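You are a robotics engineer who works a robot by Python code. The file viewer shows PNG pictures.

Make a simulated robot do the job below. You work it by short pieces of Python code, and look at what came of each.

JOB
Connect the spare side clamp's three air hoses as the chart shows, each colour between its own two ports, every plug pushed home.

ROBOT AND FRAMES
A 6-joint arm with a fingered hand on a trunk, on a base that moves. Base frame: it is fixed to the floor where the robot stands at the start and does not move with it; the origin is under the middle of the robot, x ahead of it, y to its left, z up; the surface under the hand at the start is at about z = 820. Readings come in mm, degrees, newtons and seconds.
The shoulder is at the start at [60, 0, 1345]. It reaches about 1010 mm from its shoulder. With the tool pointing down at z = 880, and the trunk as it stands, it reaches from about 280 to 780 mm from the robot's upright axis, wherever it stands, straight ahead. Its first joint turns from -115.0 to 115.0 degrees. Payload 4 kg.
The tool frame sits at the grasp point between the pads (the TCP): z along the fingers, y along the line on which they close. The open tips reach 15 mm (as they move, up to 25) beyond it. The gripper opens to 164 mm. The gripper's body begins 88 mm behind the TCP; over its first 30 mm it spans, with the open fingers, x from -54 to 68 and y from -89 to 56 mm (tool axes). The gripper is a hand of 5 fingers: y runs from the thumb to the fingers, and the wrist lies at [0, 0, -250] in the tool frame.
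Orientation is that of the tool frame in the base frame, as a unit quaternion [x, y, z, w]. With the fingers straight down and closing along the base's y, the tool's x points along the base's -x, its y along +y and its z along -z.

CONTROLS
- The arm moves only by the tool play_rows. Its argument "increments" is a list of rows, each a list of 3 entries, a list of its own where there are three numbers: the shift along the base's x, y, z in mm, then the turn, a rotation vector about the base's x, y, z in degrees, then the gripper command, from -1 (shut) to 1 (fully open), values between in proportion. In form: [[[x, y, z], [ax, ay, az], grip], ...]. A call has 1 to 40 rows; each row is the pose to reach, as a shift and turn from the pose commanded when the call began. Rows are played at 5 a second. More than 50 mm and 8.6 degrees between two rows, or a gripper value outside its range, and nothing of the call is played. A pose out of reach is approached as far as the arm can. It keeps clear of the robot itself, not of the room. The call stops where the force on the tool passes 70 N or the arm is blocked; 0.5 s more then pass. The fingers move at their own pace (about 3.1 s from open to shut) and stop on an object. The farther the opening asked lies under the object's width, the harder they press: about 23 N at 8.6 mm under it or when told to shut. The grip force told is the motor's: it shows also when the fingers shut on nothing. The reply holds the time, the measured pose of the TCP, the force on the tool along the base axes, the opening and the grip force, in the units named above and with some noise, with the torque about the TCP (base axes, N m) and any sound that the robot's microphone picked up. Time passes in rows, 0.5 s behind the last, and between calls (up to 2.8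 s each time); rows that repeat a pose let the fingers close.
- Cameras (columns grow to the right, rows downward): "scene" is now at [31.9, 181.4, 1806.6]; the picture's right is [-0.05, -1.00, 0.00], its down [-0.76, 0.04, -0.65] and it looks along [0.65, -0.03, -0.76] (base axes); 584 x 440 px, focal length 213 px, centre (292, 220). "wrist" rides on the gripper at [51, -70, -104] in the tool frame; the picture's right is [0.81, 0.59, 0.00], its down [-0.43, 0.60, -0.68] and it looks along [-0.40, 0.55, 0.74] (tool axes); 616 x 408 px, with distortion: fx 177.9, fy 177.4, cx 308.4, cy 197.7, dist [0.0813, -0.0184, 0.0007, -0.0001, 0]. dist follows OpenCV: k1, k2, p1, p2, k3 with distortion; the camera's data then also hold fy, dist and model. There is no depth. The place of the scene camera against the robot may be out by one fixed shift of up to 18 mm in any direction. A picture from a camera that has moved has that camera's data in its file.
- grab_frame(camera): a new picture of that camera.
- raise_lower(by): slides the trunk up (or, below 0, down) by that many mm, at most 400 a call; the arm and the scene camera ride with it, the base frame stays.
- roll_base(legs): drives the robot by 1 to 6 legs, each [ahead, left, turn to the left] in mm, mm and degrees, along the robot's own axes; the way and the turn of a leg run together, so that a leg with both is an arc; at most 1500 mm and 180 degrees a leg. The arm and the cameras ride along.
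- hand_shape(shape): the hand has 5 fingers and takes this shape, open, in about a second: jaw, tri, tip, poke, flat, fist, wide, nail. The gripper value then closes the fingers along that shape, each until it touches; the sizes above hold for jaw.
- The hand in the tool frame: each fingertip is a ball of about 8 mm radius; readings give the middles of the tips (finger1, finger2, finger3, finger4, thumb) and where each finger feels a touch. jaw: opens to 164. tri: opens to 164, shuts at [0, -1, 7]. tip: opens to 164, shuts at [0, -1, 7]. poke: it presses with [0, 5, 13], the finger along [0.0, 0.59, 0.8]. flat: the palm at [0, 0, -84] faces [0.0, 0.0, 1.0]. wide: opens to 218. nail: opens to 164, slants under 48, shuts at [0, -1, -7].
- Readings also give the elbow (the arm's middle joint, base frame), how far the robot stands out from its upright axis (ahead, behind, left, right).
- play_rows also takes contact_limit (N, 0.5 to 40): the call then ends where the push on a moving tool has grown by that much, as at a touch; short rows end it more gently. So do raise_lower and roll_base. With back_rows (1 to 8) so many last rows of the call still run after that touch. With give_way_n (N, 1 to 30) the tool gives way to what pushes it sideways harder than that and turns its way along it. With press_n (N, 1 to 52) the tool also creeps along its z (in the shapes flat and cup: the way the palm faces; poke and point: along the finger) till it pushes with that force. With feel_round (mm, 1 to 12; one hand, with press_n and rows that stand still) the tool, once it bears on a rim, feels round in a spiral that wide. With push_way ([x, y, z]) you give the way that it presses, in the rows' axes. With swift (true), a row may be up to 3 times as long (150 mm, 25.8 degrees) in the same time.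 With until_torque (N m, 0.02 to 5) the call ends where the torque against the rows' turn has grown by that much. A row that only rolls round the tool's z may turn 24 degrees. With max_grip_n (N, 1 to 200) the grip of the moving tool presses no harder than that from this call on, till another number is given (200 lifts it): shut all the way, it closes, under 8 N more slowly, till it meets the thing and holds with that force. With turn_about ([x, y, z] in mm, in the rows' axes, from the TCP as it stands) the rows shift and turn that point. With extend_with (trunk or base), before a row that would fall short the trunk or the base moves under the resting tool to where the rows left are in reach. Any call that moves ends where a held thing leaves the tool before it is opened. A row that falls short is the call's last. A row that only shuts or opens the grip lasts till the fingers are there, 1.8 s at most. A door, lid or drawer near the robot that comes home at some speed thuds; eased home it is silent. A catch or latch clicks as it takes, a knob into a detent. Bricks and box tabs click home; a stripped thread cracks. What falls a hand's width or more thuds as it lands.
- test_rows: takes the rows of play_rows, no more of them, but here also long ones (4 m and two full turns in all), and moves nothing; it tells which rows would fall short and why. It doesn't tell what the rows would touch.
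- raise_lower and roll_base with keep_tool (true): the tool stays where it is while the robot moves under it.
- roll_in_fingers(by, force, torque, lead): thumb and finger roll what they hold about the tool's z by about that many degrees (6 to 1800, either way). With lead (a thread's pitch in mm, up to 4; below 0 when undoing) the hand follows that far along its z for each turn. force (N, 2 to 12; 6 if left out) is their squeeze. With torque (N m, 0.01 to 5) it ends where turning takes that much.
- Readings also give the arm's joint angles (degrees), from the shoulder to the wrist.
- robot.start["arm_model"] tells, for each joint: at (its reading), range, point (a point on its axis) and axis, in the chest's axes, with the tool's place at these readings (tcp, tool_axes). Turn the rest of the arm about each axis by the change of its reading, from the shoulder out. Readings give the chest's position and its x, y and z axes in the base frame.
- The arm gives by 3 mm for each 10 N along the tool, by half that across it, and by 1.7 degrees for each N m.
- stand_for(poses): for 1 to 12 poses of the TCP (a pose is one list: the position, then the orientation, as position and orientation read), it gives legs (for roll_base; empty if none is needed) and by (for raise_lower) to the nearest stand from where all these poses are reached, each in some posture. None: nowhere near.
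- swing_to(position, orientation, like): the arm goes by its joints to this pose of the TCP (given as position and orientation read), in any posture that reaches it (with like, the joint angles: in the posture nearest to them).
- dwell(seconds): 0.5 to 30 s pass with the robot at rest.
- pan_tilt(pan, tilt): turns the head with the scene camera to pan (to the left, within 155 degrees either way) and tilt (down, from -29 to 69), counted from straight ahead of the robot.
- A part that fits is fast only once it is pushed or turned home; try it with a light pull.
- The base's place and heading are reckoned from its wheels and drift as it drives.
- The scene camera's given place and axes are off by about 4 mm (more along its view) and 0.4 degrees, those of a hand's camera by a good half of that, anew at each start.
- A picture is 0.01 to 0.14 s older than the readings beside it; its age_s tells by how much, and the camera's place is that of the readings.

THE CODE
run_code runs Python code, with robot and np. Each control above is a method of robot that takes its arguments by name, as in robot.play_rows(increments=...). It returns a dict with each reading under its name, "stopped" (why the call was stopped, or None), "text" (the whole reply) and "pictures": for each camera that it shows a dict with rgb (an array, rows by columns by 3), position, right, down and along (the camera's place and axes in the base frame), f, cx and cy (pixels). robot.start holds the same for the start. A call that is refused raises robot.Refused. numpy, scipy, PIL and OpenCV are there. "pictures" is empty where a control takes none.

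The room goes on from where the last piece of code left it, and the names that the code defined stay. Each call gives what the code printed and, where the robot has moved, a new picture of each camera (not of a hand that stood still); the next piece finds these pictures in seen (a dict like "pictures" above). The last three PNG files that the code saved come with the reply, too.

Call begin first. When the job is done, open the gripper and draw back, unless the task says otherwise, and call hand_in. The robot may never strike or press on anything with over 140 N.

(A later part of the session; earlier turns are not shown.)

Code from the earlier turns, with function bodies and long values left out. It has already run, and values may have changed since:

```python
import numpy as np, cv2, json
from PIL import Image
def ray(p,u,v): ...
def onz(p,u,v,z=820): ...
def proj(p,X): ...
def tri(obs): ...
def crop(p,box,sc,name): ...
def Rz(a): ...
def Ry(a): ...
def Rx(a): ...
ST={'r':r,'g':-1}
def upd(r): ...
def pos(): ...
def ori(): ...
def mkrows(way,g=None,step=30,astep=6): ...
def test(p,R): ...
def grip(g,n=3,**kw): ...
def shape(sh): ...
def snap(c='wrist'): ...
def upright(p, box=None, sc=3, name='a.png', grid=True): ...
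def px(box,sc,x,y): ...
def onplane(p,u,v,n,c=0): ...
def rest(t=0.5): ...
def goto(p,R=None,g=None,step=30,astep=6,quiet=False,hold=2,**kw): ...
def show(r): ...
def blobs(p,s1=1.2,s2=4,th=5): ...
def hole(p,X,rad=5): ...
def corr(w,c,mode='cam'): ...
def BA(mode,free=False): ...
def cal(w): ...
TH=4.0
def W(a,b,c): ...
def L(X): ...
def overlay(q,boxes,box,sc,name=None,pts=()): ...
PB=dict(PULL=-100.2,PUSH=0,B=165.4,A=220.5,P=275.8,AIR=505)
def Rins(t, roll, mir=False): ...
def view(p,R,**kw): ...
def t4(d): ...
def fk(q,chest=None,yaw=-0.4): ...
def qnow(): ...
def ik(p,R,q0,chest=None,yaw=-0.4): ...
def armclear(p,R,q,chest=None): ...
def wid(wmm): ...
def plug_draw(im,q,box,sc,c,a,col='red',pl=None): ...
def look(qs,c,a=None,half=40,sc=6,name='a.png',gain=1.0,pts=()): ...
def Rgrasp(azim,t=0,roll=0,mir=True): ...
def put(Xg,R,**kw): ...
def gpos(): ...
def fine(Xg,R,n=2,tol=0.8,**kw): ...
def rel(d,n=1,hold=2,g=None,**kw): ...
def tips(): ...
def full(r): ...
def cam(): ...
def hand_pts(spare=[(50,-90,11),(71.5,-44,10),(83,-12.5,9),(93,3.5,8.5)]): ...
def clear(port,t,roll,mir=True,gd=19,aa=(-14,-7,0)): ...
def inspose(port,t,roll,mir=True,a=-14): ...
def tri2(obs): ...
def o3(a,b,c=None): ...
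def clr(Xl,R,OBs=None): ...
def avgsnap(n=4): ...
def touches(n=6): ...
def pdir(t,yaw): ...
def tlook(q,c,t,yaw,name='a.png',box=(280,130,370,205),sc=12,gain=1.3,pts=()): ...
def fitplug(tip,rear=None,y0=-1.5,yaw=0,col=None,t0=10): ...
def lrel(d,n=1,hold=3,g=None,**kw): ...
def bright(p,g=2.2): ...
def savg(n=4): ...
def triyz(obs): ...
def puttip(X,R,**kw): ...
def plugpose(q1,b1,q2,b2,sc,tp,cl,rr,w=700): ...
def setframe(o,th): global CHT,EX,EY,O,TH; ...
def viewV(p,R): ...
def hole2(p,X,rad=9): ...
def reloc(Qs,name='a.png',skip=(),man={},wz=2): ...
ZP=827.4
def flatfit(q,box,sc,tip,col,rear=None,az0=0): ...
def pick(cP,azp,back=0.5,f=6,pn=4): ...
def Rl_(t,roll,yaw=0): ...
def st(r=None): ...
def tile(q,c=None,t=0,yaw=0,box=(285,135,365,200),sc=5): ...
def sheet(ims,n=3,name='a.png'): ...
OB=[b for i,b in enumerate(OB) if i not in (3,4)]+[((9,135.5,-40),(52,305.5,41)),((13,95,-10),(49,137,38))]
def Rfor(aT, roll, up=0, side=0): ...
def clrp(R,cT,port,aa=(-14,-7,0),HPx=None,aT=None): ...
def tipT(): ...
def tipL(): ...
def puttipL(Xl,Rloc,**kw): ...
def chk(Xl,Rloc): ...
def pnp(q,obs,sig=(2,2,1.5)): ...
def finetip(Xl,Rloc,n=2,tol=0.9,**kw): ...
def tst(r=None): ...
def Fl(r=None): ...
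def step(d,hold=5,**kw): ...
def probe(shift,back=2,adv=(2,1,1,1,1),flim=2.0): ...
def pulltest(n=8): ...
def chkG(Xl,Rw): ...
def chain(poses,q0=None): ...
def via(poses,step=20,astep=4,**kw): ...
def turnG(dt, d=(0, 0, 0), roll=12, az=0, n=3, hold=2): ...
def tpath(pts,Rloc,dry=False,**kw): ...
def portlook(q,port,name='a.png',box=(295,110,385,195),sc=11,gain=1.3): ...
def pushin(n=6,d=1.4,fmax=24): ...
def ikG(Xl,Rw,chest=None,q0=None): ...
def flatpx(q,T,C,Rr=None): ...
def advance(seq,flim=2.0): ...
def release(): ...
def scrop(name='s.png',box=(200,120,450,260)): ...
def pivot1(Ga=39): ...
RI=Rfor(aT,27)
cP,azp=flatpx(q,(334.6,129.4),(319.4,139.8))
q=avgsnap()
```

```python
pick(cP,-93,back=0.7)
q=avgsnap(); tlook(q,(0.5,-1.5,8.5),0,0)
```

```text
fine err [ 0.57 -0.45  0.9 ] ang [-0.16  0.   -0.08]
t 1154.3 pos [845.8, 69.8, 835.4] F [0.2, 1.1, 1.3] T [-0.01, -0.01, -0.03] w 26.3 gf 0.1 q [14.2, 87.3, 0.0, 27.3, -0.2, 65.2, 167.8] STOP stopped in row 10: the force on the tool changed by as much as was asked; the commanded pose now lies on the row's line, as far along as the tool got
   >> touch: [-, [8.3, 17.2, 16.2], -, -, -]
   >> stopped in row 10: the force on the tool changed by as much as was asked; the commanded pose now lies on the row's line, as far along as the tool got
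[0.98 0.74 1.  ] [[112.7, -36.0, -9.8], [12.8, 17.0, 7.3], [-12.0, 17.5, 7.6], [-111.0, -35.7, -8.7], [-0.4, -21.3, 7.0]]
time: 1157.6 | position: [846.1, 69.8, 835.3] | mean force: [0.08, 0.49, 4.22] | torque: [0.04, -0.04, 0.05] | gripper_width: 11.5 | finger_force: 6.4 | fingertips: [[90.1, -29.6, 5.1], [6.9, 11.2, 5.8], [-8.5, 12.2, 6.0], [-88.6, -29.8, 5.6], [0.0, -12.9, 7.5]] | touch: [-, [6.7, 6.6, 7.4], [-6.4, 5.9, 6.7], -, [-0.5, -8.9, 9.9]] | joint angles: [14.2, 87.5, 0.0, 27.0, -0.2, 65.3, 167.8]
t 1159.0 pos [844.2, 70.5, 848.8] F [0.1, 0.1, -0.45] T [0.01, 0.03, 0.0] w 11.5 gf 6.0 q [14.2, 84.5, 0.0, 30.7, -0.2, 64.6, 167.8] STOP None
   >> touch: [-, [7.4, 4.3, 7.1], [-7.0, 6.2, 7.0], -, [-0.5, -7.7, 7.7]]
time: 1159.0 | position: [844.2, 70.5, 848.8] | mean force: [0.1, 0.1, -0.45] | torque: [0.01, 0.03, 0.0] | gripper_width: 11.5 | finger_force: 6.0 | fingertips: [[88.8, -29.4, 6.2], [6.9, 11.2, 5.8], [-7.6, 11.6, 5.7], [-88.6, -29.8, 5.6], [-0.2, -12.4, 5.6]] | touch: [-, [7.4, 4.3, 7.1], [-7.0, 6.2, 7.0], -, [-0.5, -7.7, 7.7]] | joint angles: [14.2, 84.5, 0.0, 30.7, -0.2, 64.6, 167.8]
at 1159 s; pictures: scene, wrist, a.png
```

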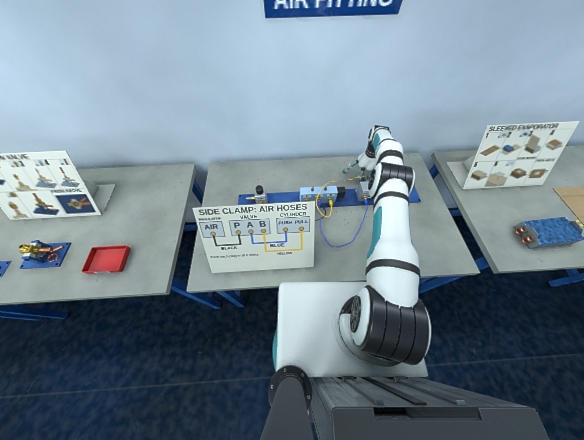

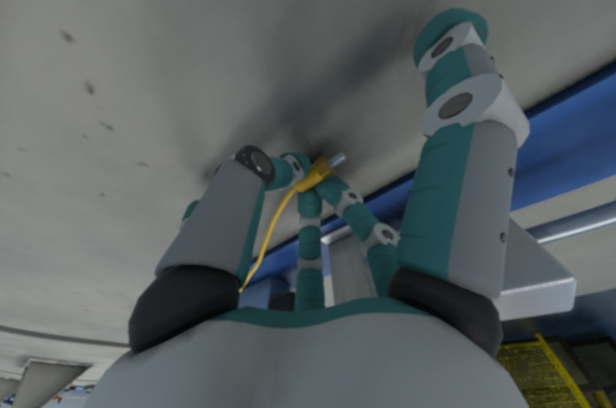

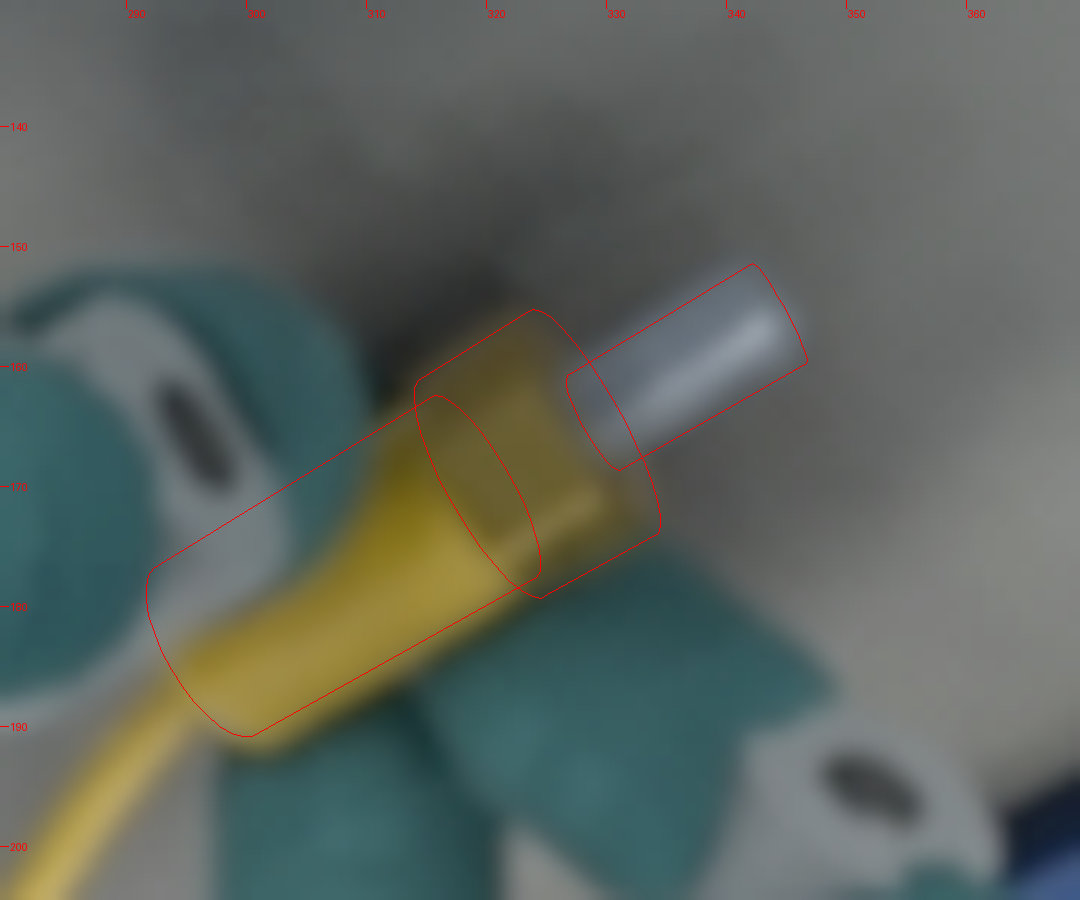

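```python
cT=np.array([0.5,-1.2,8.2]); aT=pdir(0,0)
P1=[((150,-15,40),Rgrasp(-90,0)),((130,50,140),Rgrasp(-70,0)),((80,140,240),Rl_(8,0,-35)),((20,190,330),Rl_(18,3,-5)),((-70,170,330),Rl_(12,5,0))]
chain(P1); via(P1,step=15)
rest(0.8); st(); q=avgsnap(); s=scrop(box=(230,70,450,270))
```

```text
[150 -15  40] 216 0.0 [ 14.  73.  43.  -0.  64. 165.] [85. 48. 48. 85. 84. 99.]
[130  50 140] 265 0.0 [  9.  56.  60.  -0.  64. 150.] [99. 99. 99. 99. 99. 99.]
[ 80 140 240] 174 0.0 [  0.  33.  85.  -5.  56. 124.] [99. 99. 99. 99. 99. 99.]
[ 20 190 330] 124 0.0 [ -2.  11. 104.   3.  47.  92.] [99. 99. 99. 99. 99. 99.]
[-70 170 330] 114 0.0 [  3.   2. 115.   8.  53.  80.] [99. 99. 99. 99. 99. 99.]
G [149.24 -16.48  41.5 ] F [-0.2  -0.09 -0.1 ] w 11.5 gf 6.3 f1 [88.8, -29.4, 6.2] touch [None, [6.9, 5.7, 8.7], [-7.5, 5.4, 7.1], None, [-0.2, -7.8, 6.8]]  
G [131.24  50.31 139.39] F [-0.11 -0.2   0.6 ] w 11.2 gf 5.7 f1 [88.8, -29.4, 6.2] touch [None, [6.8, 4.1, 7.4], [-8.2, 5.3, 6.6], None, [0.2, -8.2, 7.7]]  
G [ 78.88 141.01 240.48] F [-0.11 -0.2  -0.6 ] w 12.7 gf 6.2 f1 [88.8, -29.4, 6.2] touch [None, [8.5, 4.7, 7.1], [-7.5, 4.9, 6.9], None, [-0.6, -7.7, 7.0]]  
G [ 21.91 190.12 331.44] F [-0.5   0.02  0.4 ] w 12.2 gf 6.2 f1 [88.8, -29.4, 6.2] touch [None, [6.9, 5.3, 7.1], [-8.0, 4.8, 6.8], None, [-0.4, -8.1, 7.2]]  
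G [-71.07 168.32 327.74] F [-0.99  0.24  0.  ] w 12.2 gf 5.6 f1 [88.8, -29.4, 6.2] touch [None, [7.7, 5.1, 7.6], [-8.5, 4.5, 7.8], None, [0.3, -7.9, 7.3]]  
G [-70.77 168.4  327.84] F [-0.19  0.05 -0.29] w 12.2 gf 6.3 f1 [88.8, -29.4, 6.2] touch [None, [7.8, 5.0, 7.5], [-8.0, 5.1, 7.8], None, [-0.2, -8.3, 7.3]]
at 1171 s; pictures: scene, wrist, s.png
```

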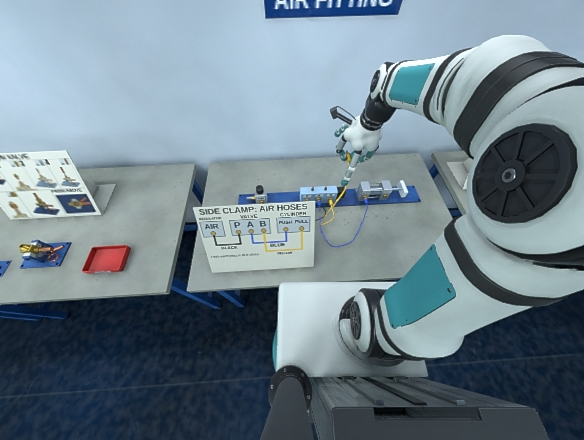

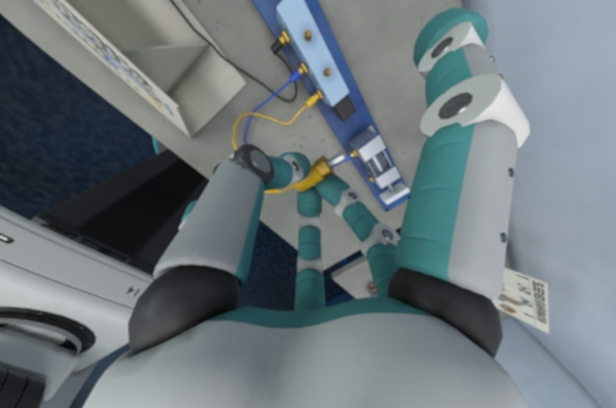

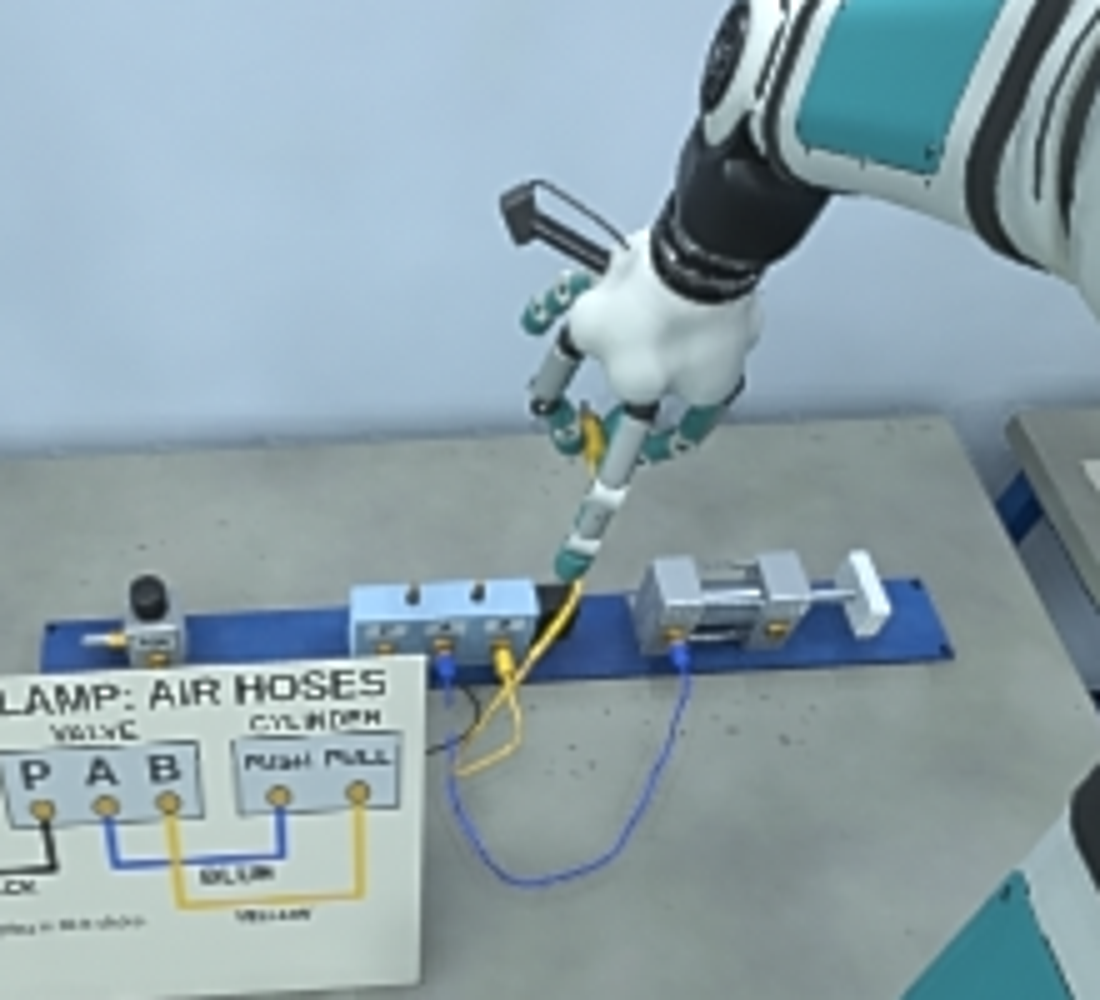

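```python
P2=[((-160,90,280),Rl_(5,6,0)),((-170,40,190),Rl_(3,8,0)),((-70,120,135),Rl_(5,12,0)),((39,190.7,95),Rl_(8,12))]
chain(P2); via(P2,step=18)
rest(0.8); q=avgsnap(); s=scrop(); tlook(q,cT,0,0); print(qnow())
```

```text
[-160   90  280] 166 0.0 [ 17.  -1. 125.   9.  54.  65.] [99. 99. 99. 99. 99. 99.]
[-170   40  190] 183 0.0 [ 25.  12. 125.  12.  45.  54.] [99. 99. 99. 99. 99. 99.]
[-70 120 135] 118 0.0 [ 13.  26. 114.  21.  39.  58.] [88. 99. 99. 99. 99. 99.]
[ 39. 191.  95.] 143 0.0 [ 3. 40. 98. 21. 37. 68.] [94. 26. 21. 69. 28. 99.]
G [-159.9    90.8   282.04] F [ 0.38 -0.42 -0.3 ] w 11.3 gf 5.6 f1 [88.8, -29.4, 6.2] touch [None, [8.0, 4.6, 8.1], [-8.1, 5.3, 6.5], None, [0.3, -7.9, 7.5]]  
G [-170.2    39.35  189.83] F [-0.13 -0.8  -0.1 ] w 10.6 gf 5.4 f1 [88.8, -29.4, 6.2] touch [None, [8.2, 4.9, 7.8], [-8.2, 5.4, 8.1], None, [0.3, -8.3, 7.6]]  
G [-69.34 119.48 135.26] F [ 1.22  0.55 -0.2 ] w 10.6 gf 6.4 f1 [88.8, -29.4, 6.2] touch [None, [7.9, 4.7, 8.0], [-8.4, 6.0, 8.5], None, [0.6, -7.8, 7.2]]  
G [ 37.5  192.41  94.  ] F [0.  0.1 0.7] w 10.6 gf 6.6 f1 [88.8, -29.4, 6.2] touch [None, [8.2, 5.2, 7.4], [-7.7, 6.3, 7.9], None, [-0.1, -8.4, 8.2]]  
[ 2.7 39.8 98.4 21.6 36.8 68. ]
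at 1181 s; pictures: scene, wrist, s.png, a.png
```

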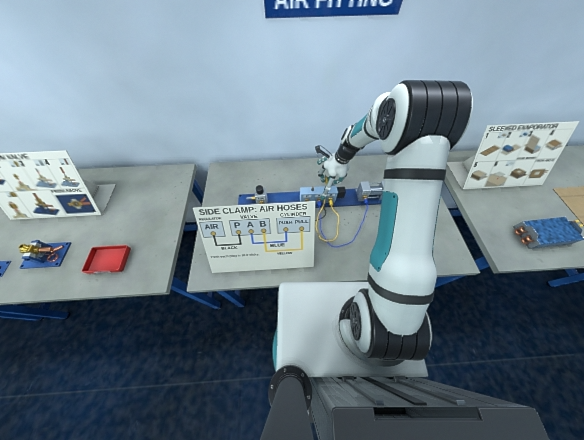

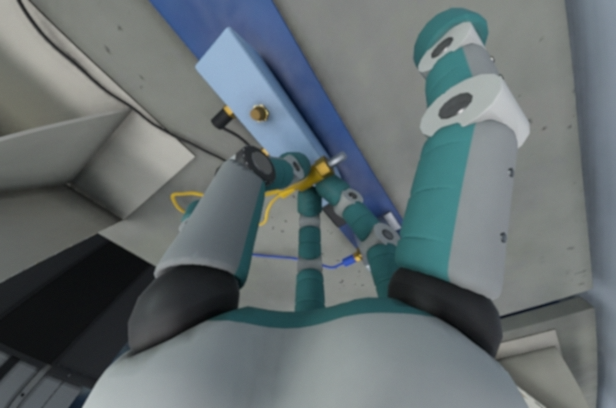

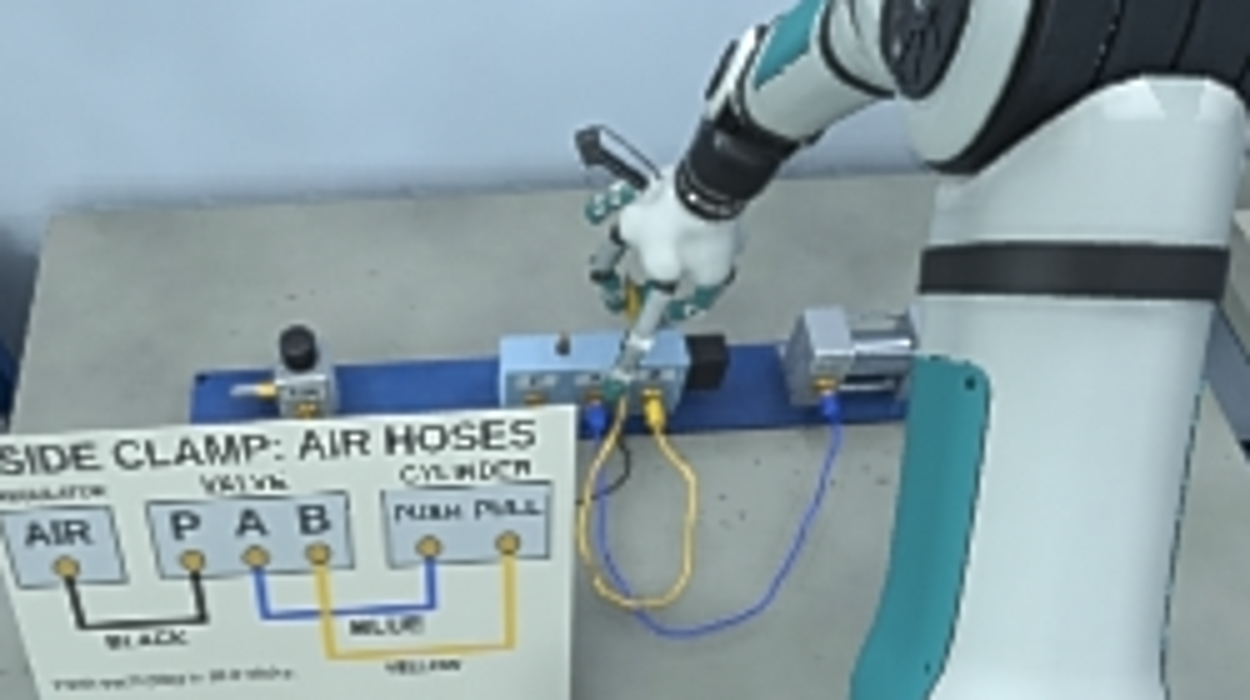

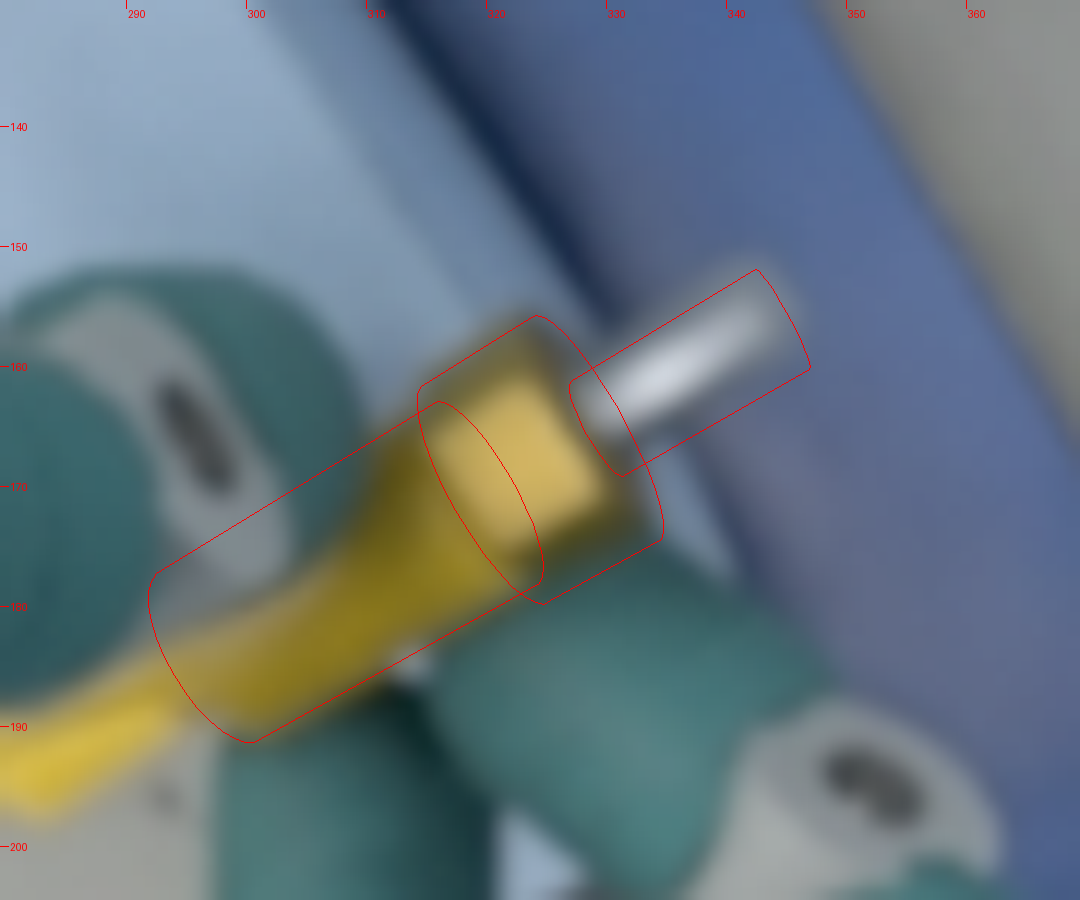

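```python
pivot1(39)
```

```text
fine err [ 0.72 -0.12 -1.24] ang [ 0.4  -0.25 -0.28]
G [ 40.34 191.73  74.36] F [0.45 1.18 1.1 ] w 12.1 gf 5.9 f1 [88.8, -29.4, 6.2] touch [None, [6.6, 5.1, 7.9], [-7.7, 4.7, 7.2], None, [-0.1, -8.0, 7.2]] STOP stopped in row 5: the force on the tool changed by as much as was asked; the commanded pose now lies on the row's line, as far along as the tool got
G [ 40.24 191.73  74.36] F [-0.    0.13  0.95] w 12.1 gf 5.6 f1 [88.8, -29.4, 6.2] touch [None, [7.5, 4.8, 8.1], [-7.6, 4.8, 7.3], None, [-0.1, -7.7, 6.9]]  
G [ 40.45 191.63  74.56] F [0.28 0.12 1.2 ] w 10.6 gf 2.7 f1 [100.6, -33.3, -2.4] touch [None, [8.1, 5.0, 9.0], [-8.4, 5.2, 7.2], None, [-0.1, -7.6, 8.1]]  
G [ 40.63 191.08  73.25] F [0.61 1.11 4.33] w 11.5 gf 3.1 f1 [102.2, -32.8, -2.2] touch [None, [7.5, 4.7, 8.2], [-8.0, 4.8, 6.8], None, [-0.2, -7.8, 8.1]]  
G [ 41.23 190.56  71.98] F [ 1.06 -0.03  4.03] w 11.6 gf 2.7 f1 [102.2, -32.8, -2.2] touch [None, [7.3, 4.9, 9.6], [-8.0, 5.6, 7.3], None, [-0.3, -7.6, 8.3]]
at 1193 s; pictures: scene, wrist, a.png
```

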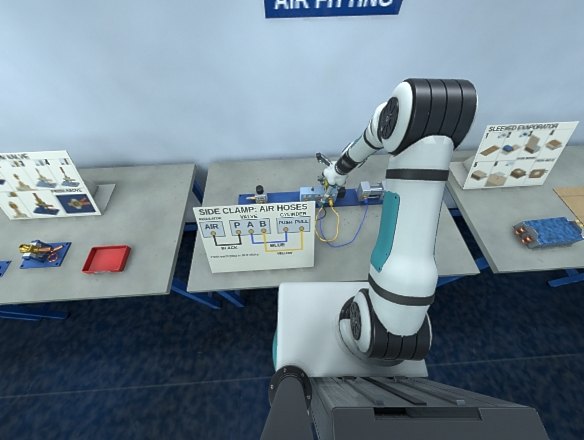

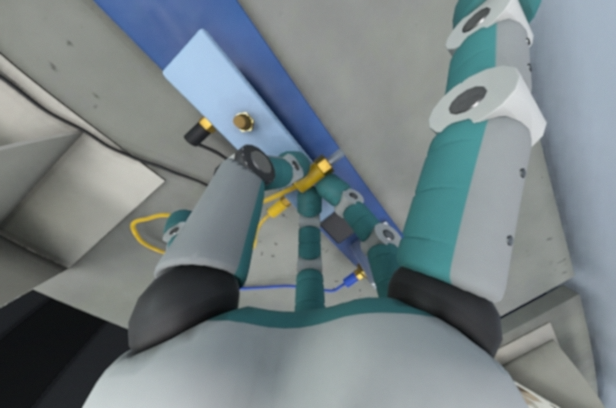

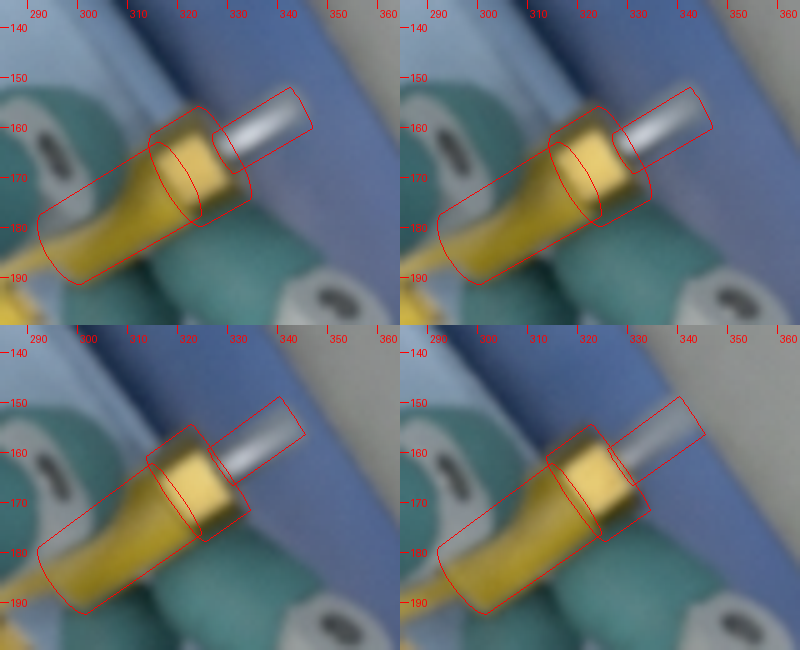

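```python
ims=[]
for dt,d in [(6,(-0.5,0,-0.5)),(6,(-0.3,0,-0.5)),(5,(0,0,-0.7))]:
    turnG(dt,d); ims.append(tile(snap(),(0.8,-0.8,7.2),30,0,sc=6))
sheet(ims,n=3,name='b.png'); q=avgsnap(); tlook(q,(0.8,-0.8,7.2),30,0)
```

```text
G [ 40.49 191.14  70.24] F [0.4  0.83 2.62] w 11.6 gf 3.3 f1 [102.2, -32.8, -2.2] touch [None, [7.1, 4.4, 8.7], [-6.3, 4.4, 5.5], None, [-0.1, -8.3, 6.9]]  
G [ 39.84 191.44  71.38] F [0.66 0.35 2.52] w 11.6 gf 3.3 f1 [102.2, -32.8, -2.2] touch [None, [6.6, 4.9, 9.2], [-7.1, 4.8, 5.9], None, [-0.7, -7.8, 7.4]]  
G [ 39.96 192.19  70.29] F [0.46 0.76 2.82] w 12.1 gf 2.8 f1 [102.2, -32.8, -2.2] touch [None, [6.5, 6.4, 9.7], [-6.5, 5.6, 5.0], None, [0.3, -8.1, 7.2]]
at 1198 s; pictures: scene, wrist, b.png, a.png
```

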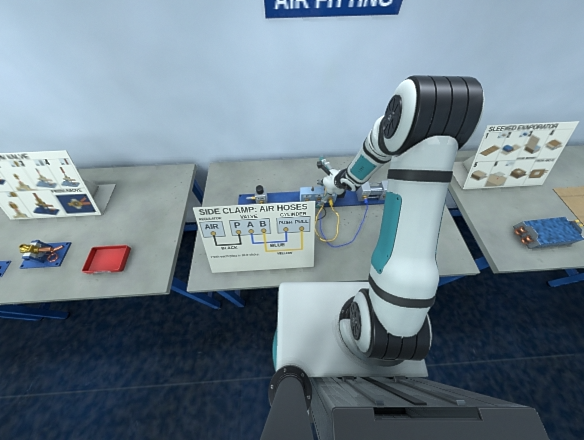

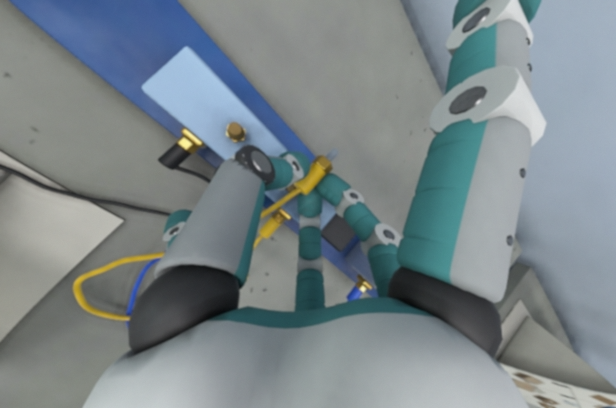

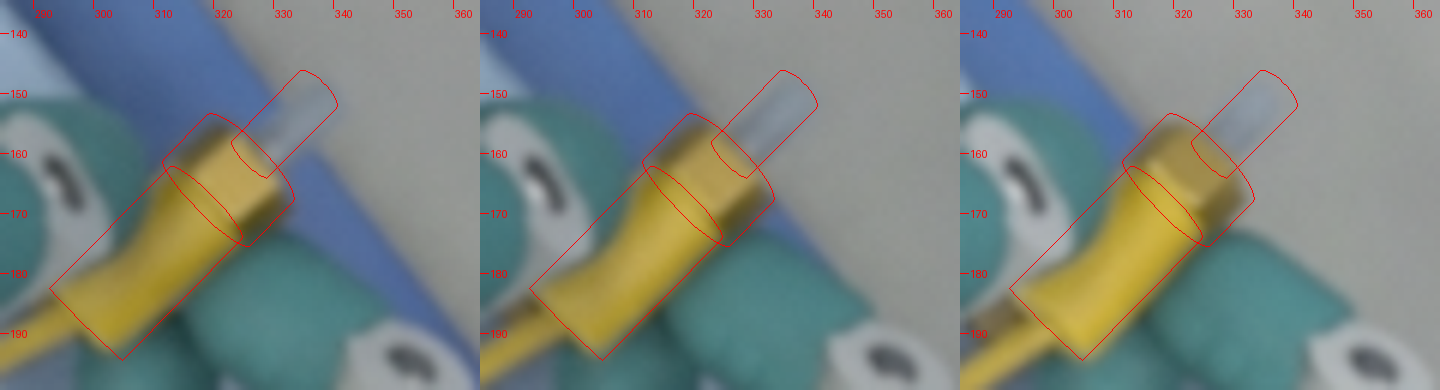

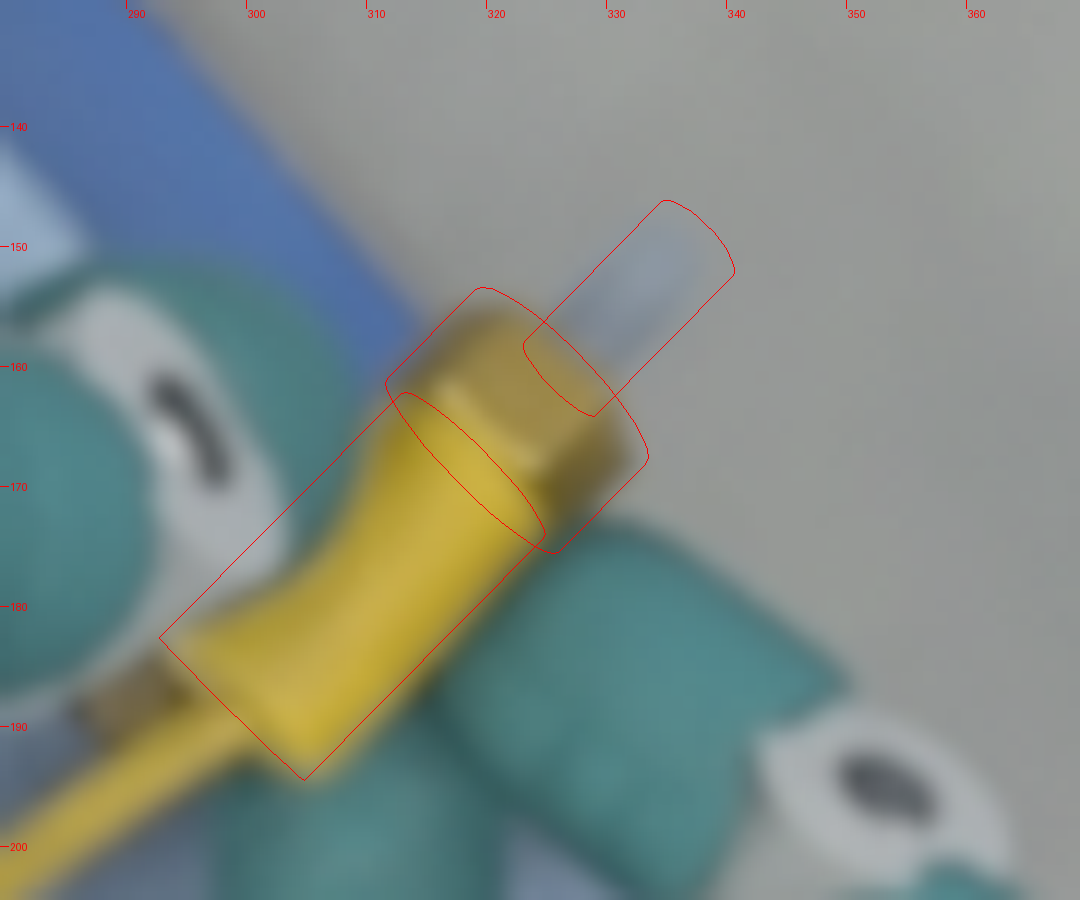

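```python
grip(-1,n=7,max_grip_n=6); st()
lrel([0,0,20],n=5)
q=avgsnap(); tlook(q,(0.7,-0.8,7.2),32,0); print(touches(4),ST['r']['fingertips'])
cT=np.array([0.7,-0.8,7.2]); aT=pdir(32,0)
for roll in (20,25,28): print(roll,clrp(Rfor(aT,roll),cT,'PULL',aa=(-14,-7,0,6),aT=aT).round(1),chk((0,PB['PULL'],0),Rfor(aT,roll)))
RI=Rfor(aT,24)
P1=[((10,170,200),Rl_(30,18)),((-70,90,290),Rl_(26,18)),((-130,-30,230),Rl_(26,22)),((-90,-100,120),Rz(TH)@RI),((-58,-100,50),Rz(TH)@RI),((-48,-100,10),Rz(TH)@RI)]
chain(P1)
```

```text
G [ 39.95 191.99  70.19] F [0.86 0.85 2.6 ] w 11.9 gf 5.5 f1 [90.0, -28.4, 4.9] touch [None, [7.3, 5.7, 9.9], [-6.2, 5.9, 5.0], None, [-0.3, -8.1, 6.2]]  
G [ 41.23 191.44  89.49] F [-0.    0.14 -0.19] w 12.0 gf 6.3 f1 [88.7, -28.5, 5.0] touch [None, [5.5, 6.1, 9.2], [-6.3, 5.6, 4.9], None, [-0.3, -6.0, 5.7]]  
[[ 5.93  5.97  9.1 ]
 [-5.98  6.02  5.2 ]
 [-0.35 -6.47  5.95]] [[88.7, -28.5, 5.0], [8.6, 11.0, 6.7], [-8.2, 11.8, 5.5], [-89.8, -29.1, 4.7], [0.2, -12.5, 6.2]]
20 [ 7.7  7.8 22.7  9.6 15.3 88.2] (347, np.float64(0.0), array([41., 55., 97., 70., 38., -9.]))
25 [ 8.3  7.8 22.7 13.3 15.3 89.5] (353, np.float64(0.0), array([42., 57., 94., 67., 43., -5.]))
28 [ 8.4  7.8 22.6 15.7 15.3 89.8] (351, np.float64(0.0), array([43., 59., 92., 65., 46., -3.]))
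[ 10 170 200] 101 0.0 [ 10.  19. 121.  61.  25.  29.] [99. 99. 99. 99. 99. 99.]
[-70  90 290] 142 0.0 [ 23.   4. 123.  41.  43.  40.] [99. 99. 99. 99. 99. 99.]
[-130  -30  230] 258 0.0 [ 43.  15. 120.  46.  50.  18.] [99. 99. 99. 99. 99. 99.]
[ -90 -100  120] 322 0.0 [ 47.  37. 108.  59.  47.  -0.] [99. 99. 99. 99. 99. 99.]
[ -58 -100   50] 337 0.0 [ 44.  48. 102.  64.  44.  -4.] [58. 53. 67. 62. 62. 99.]
[ -48 -100   10] 347 0.0 [43. 54. 98. 67. 42. -7.] [18. 42. 43. 22. 50. 99.]
at 1204 s; pictures: scene, wrist, a.png
```

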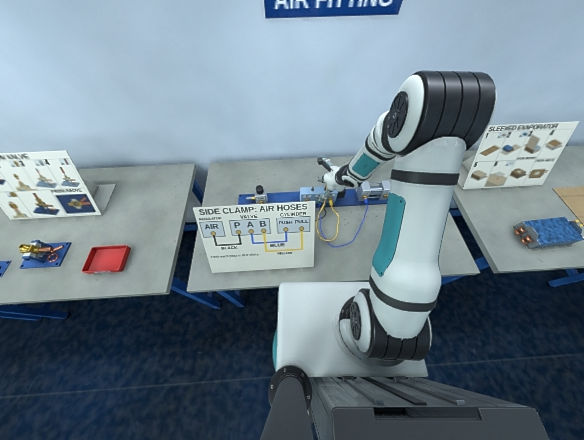

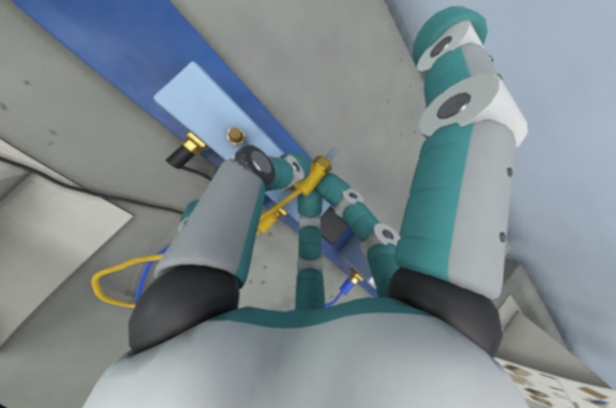

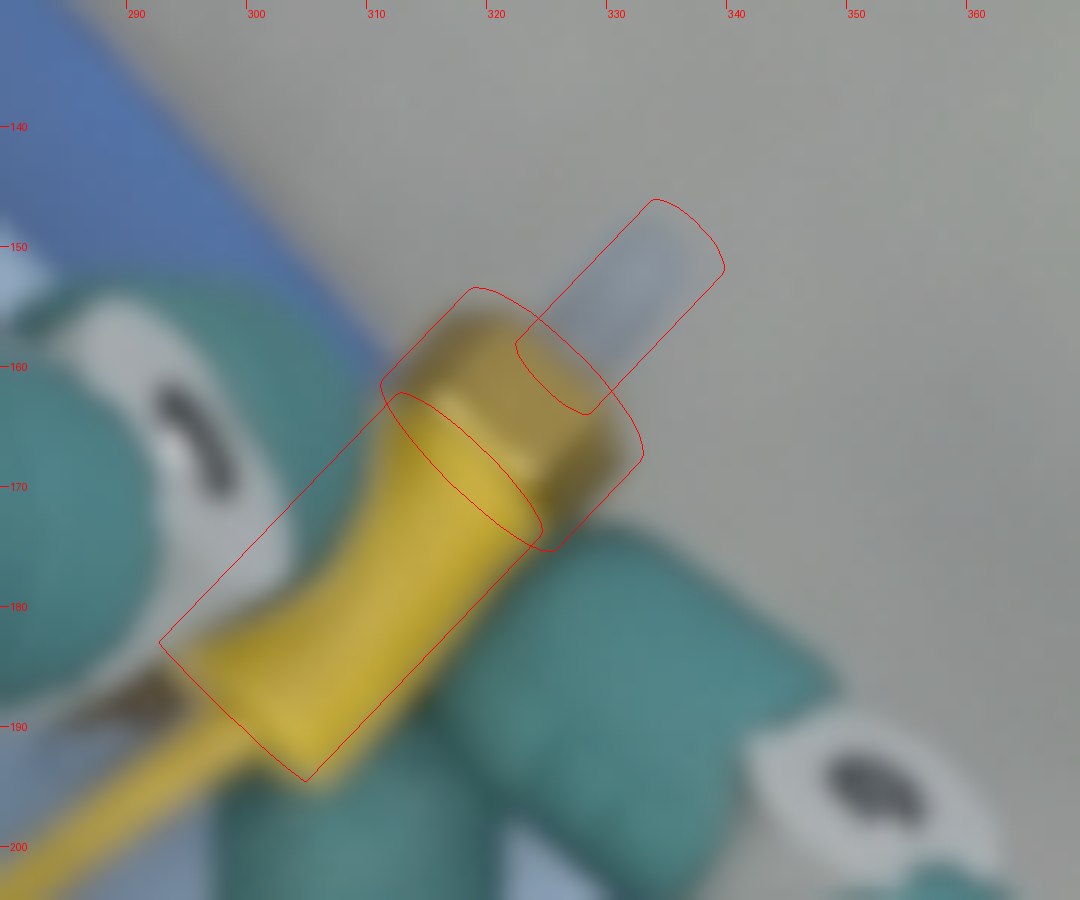

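```python
cT,tt=fitplug((335.3,149.2),rear=(299.6,189.3),col=(321.6,165.2),y0=-0.4,yaw=0,t0=33); aT=pdir(tt,0)
RI=Rfor(aT,26); print(clrp(RI,cT,'PULL',aa=(-14,-7,0,6),aT=aT).round(1))
P1=P1[:3]+[((-90,-100,120),Rz(TH)@RI),((-58,-100,50),Rz(TH)@RI),((-48,-100,10),Rz(TH)@RI)]
if via(P1,step=15):
    finetip((-7,PB['PULL'],1.8),RI); tst()
q=avgsnap(); portlook(q,'PULL'); print(qnow())
```

```text
c [ 0.72 -0.4   7.41] t 35.2 tip [26.06 -0.4  25.27] res [-0.12  0.65 -0.   -0.06  0.2  -0.52  0.05]
[12.2  8.3 22.7 10.6 15.5 91.7]
G [  7.78 169.33 200.79] F [ 0.42  0.48 -0.8 ] w 12.3 gf 6.3 f1 [88.7, -28.5, 5.0] touch [None, [7.0, 5.9, 10.0], [-6.1, 5.7, 4.7], None, [0.3, -7.8, 6.0]]  
G [-70.83  90.06 289.1 ] F [ 0.2  -0.01 -1.  ] w 12.3 gf 6.7 f1 [88.7, -28.5, 5.0] touch [None, [6.4, 6.2, 9.9], [-5.6, 5.8, 5.5], None, [0.4, -7.3, 6.5]]  
G [-129.53  -28.55  229.34] F [ 0.07 -0.7  -0.7 ] w 10.7 gf 4.1 f1 [89.7, -29.8, 3.6] touch [None, [5.7, 6.2, 9.6], [-6.2, 5.7, 6.1], None, [-0.3, -6.2, 6.5]]  
G [ -89.73 -101.75  120.34] F [-0.28  0.51 -0.2 ] w 10.6 gf 3.5 f1 [95.8, -31.1, 0.9] touch [None, [6.2, 6.4, 10.3], [-6.3, 6.1, 5.0], None, [-0.2, -6.7, 6.7]]  
G [-57.39 -98.73  51.04] F [-0.54 -1.08  0.6 ] w 10.6 gf 3.7 f1 [95.8, -31.1, 0.9] touch [None, [5.9, 6.2, 10.3], [-6.0, 5.5, 5.1], None, [0.0, -7.4, 7.1]]  
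G [ -47.27 -100.51   10.14] F [ 0.41  0.28 -0.4 ] w 10.6 gf 4.4 f1 [95.8, -31.1, 0.9] touch [None, [6.2, 6.0, 10.2], [-6.6, 6.2, 4.4], None, [0.1, -6.0, 6.8]]  
tip [ -6.26 -99.57   1.36] ang [ 0.07 -0.09  0.44]
tip [ -6.26 -99.57   1.36] G [-38.59 -98.53   1.86] F [-0.03 -0.37 -0.49] w 11.0 gf 3.9 f1 [96.6, -31.1, 1.0] touch [None, [5.2, 5.9, 8.5], [-5.6, 5.6, 5.0], None, [0.3, -6.5, 7.5]]  
[ 43.5  56.6  96.8  72.4  44.5 -11.2]
at 1220 s; pictures: scene, wrist, a.png
```

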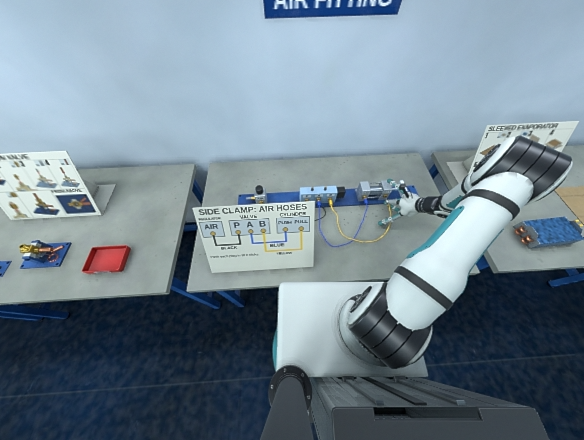

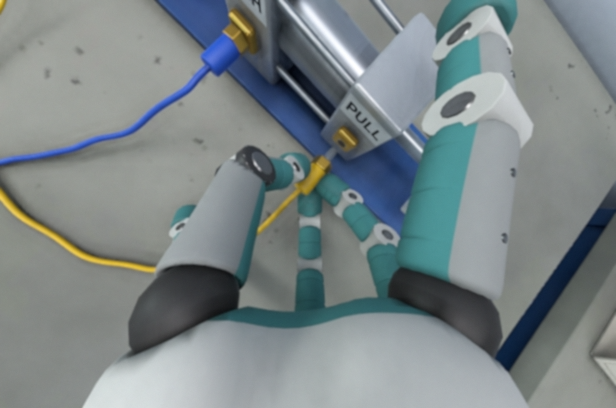

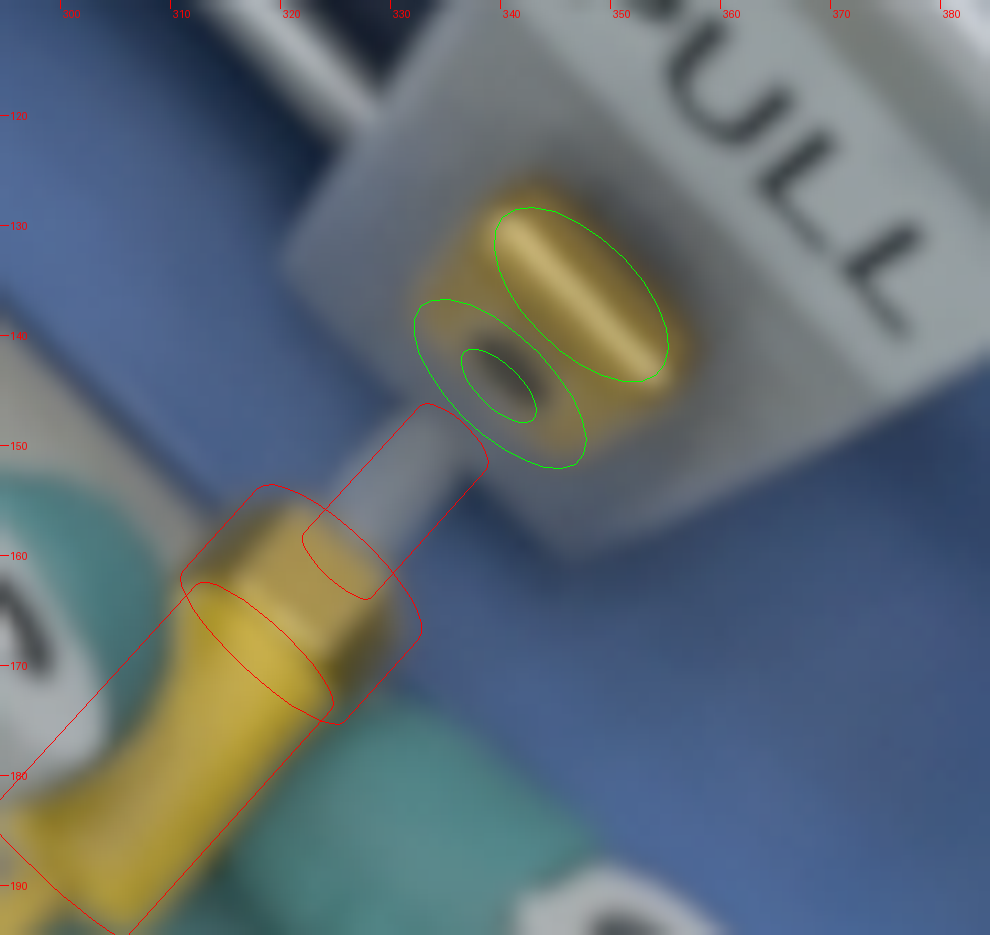

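```python
cT,tt=fitplug((334.0,148.7),rear=(299.8,189.6),col=(321.0,165.0),y0=-0.4,yaw=0,t0=36); tt2=min(tt,38); aT=pdir(tt,0)
RI=Rfor(aT,29,up=tt2-tt); print(clrp(RI,cT,'PULL',aa=(-14,-7,0,6),aT=aT).round(1))
finetip((-6,PB['PULL'],1.5),RI); tst()
q=avgsnap(); portlook(q,'PULL')
```

```text
c [ 0.68 -0.4   7.64] t 38.1 tip [25.07 -0.4  26.77] res [-0.11  0.92  0.07 -0.26  0.21 -0.58  0.05]
[15.4  8.7 22.2 10.2 15.6 93.7]
tip [ -5.98 -99.92   2.5 ] ang [0.03 0.06 0.01]
tip [ -5.98 -99.92   2.5 ] G [-38.4  -98.74   3.35] F [-0.11 -0.01 -0.39] w 11.2 gf 4.5 f1 [96.6, -31.1, 1.0] touch [None, [5.2, 6.6, 9.2], [-6.2, 6.6, 5.4], None, [0.3, -7.8, 6.9]]
at 1224 s; pictures: scene, wrist, a.png
```

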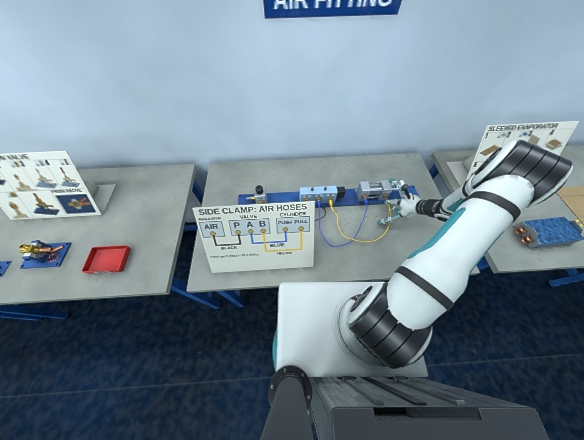

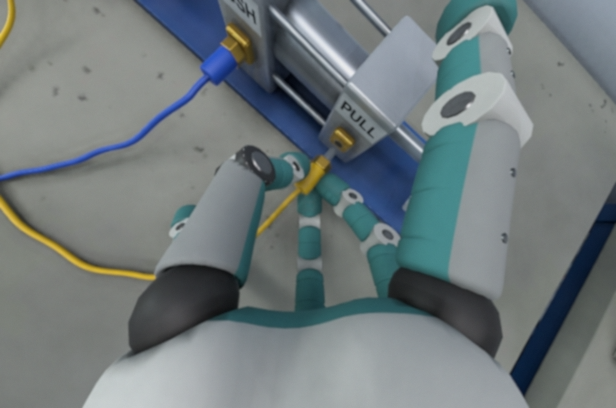

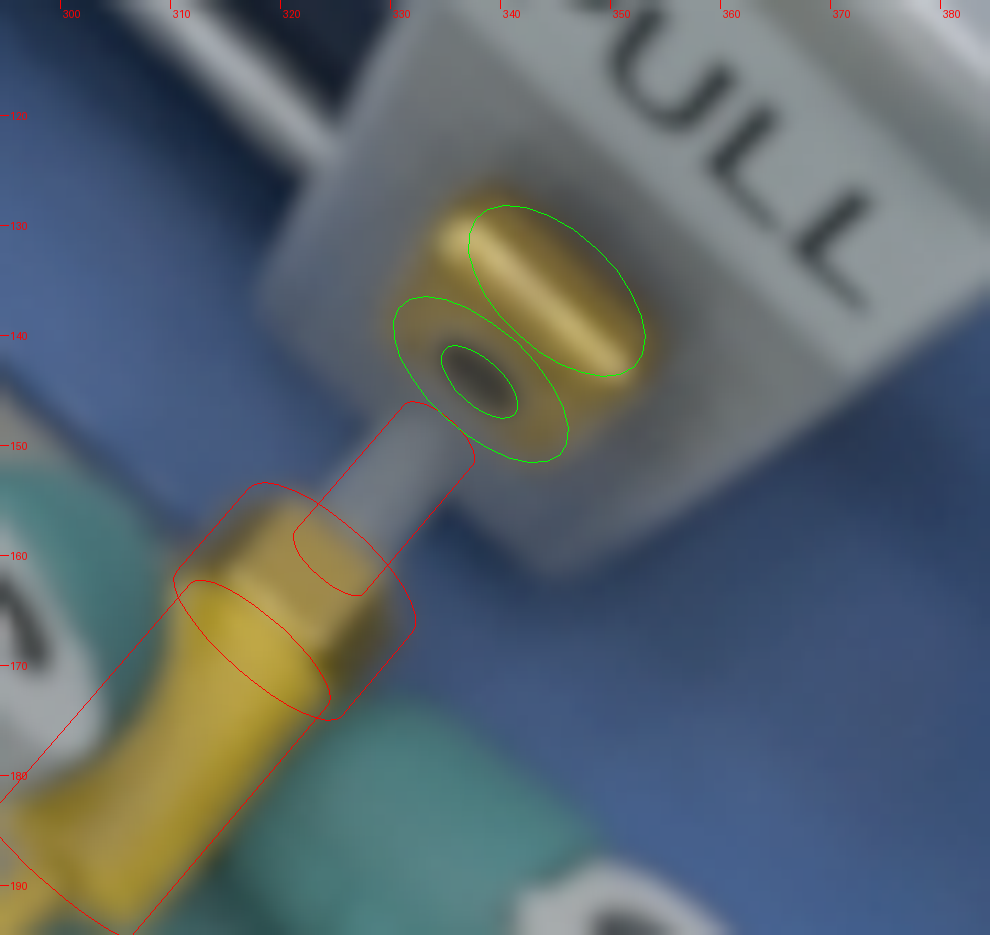

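```python
sheet(advance([[3,-0.2,-0.5],1.6,1.3,1.3,1.3,1.3]))
```

```text
tip [  -2.09 -100.18    1.5 ] F [ 0.34 -0.12 -0.12] gf 3.5 w 11.8 [None, [4.8, 5.8, 9.6], [-6.4, 6.4, 5.2], None, [0.4, -8.1, 6.9]]
tip [  -2.92 -100.94    0.8 ] F [-0.37  0.06 -0.2 ] gf 3.6 w 11.8 [None, [4.2, 6.1, 9.0], [-5.2, 6.5, 5.5], None, [0.2, -8.0, 7.6]]
tip [   0.3  -100.57   -0.1 ] F [0.17 0.12 0.21] gf 4.5 w 11.7 [None, [4.9, 5.8, 8.9], [-5.6, 6.2, 4.7], None, [0.0, -7.0, 6.1]]
tip [   1.62 -100.22    1.4 ] F [0.37 0.18 0.01] gf 3.4 w 11.7 [None, [5.1, 6.1, 9.5], [-5.9, 6.4, 5.6], None, [-0.5, -7.2, 6.9]]
tip [   2.81 -100.37    1.3 ] F [ 0.01 -0.11 -0.33] gf 4.1 w 11.7 [None, [5.3, 5.8, 9.3], [-6.3, 6.0, 5.3], None, [-0.2, -7.1, 6.9]]
tip [   3.9  -100.61    1.  ] F [-1.58 -0.03 -0.22] gf 5.0 w 11.6 [None, [5.1, 5.7, 8.9], [-6.3, 6.2, 5.0], None, [-0.1, -7.3, 6.6]]
at 1232 s; pictures: scene, wrist, a.png
```

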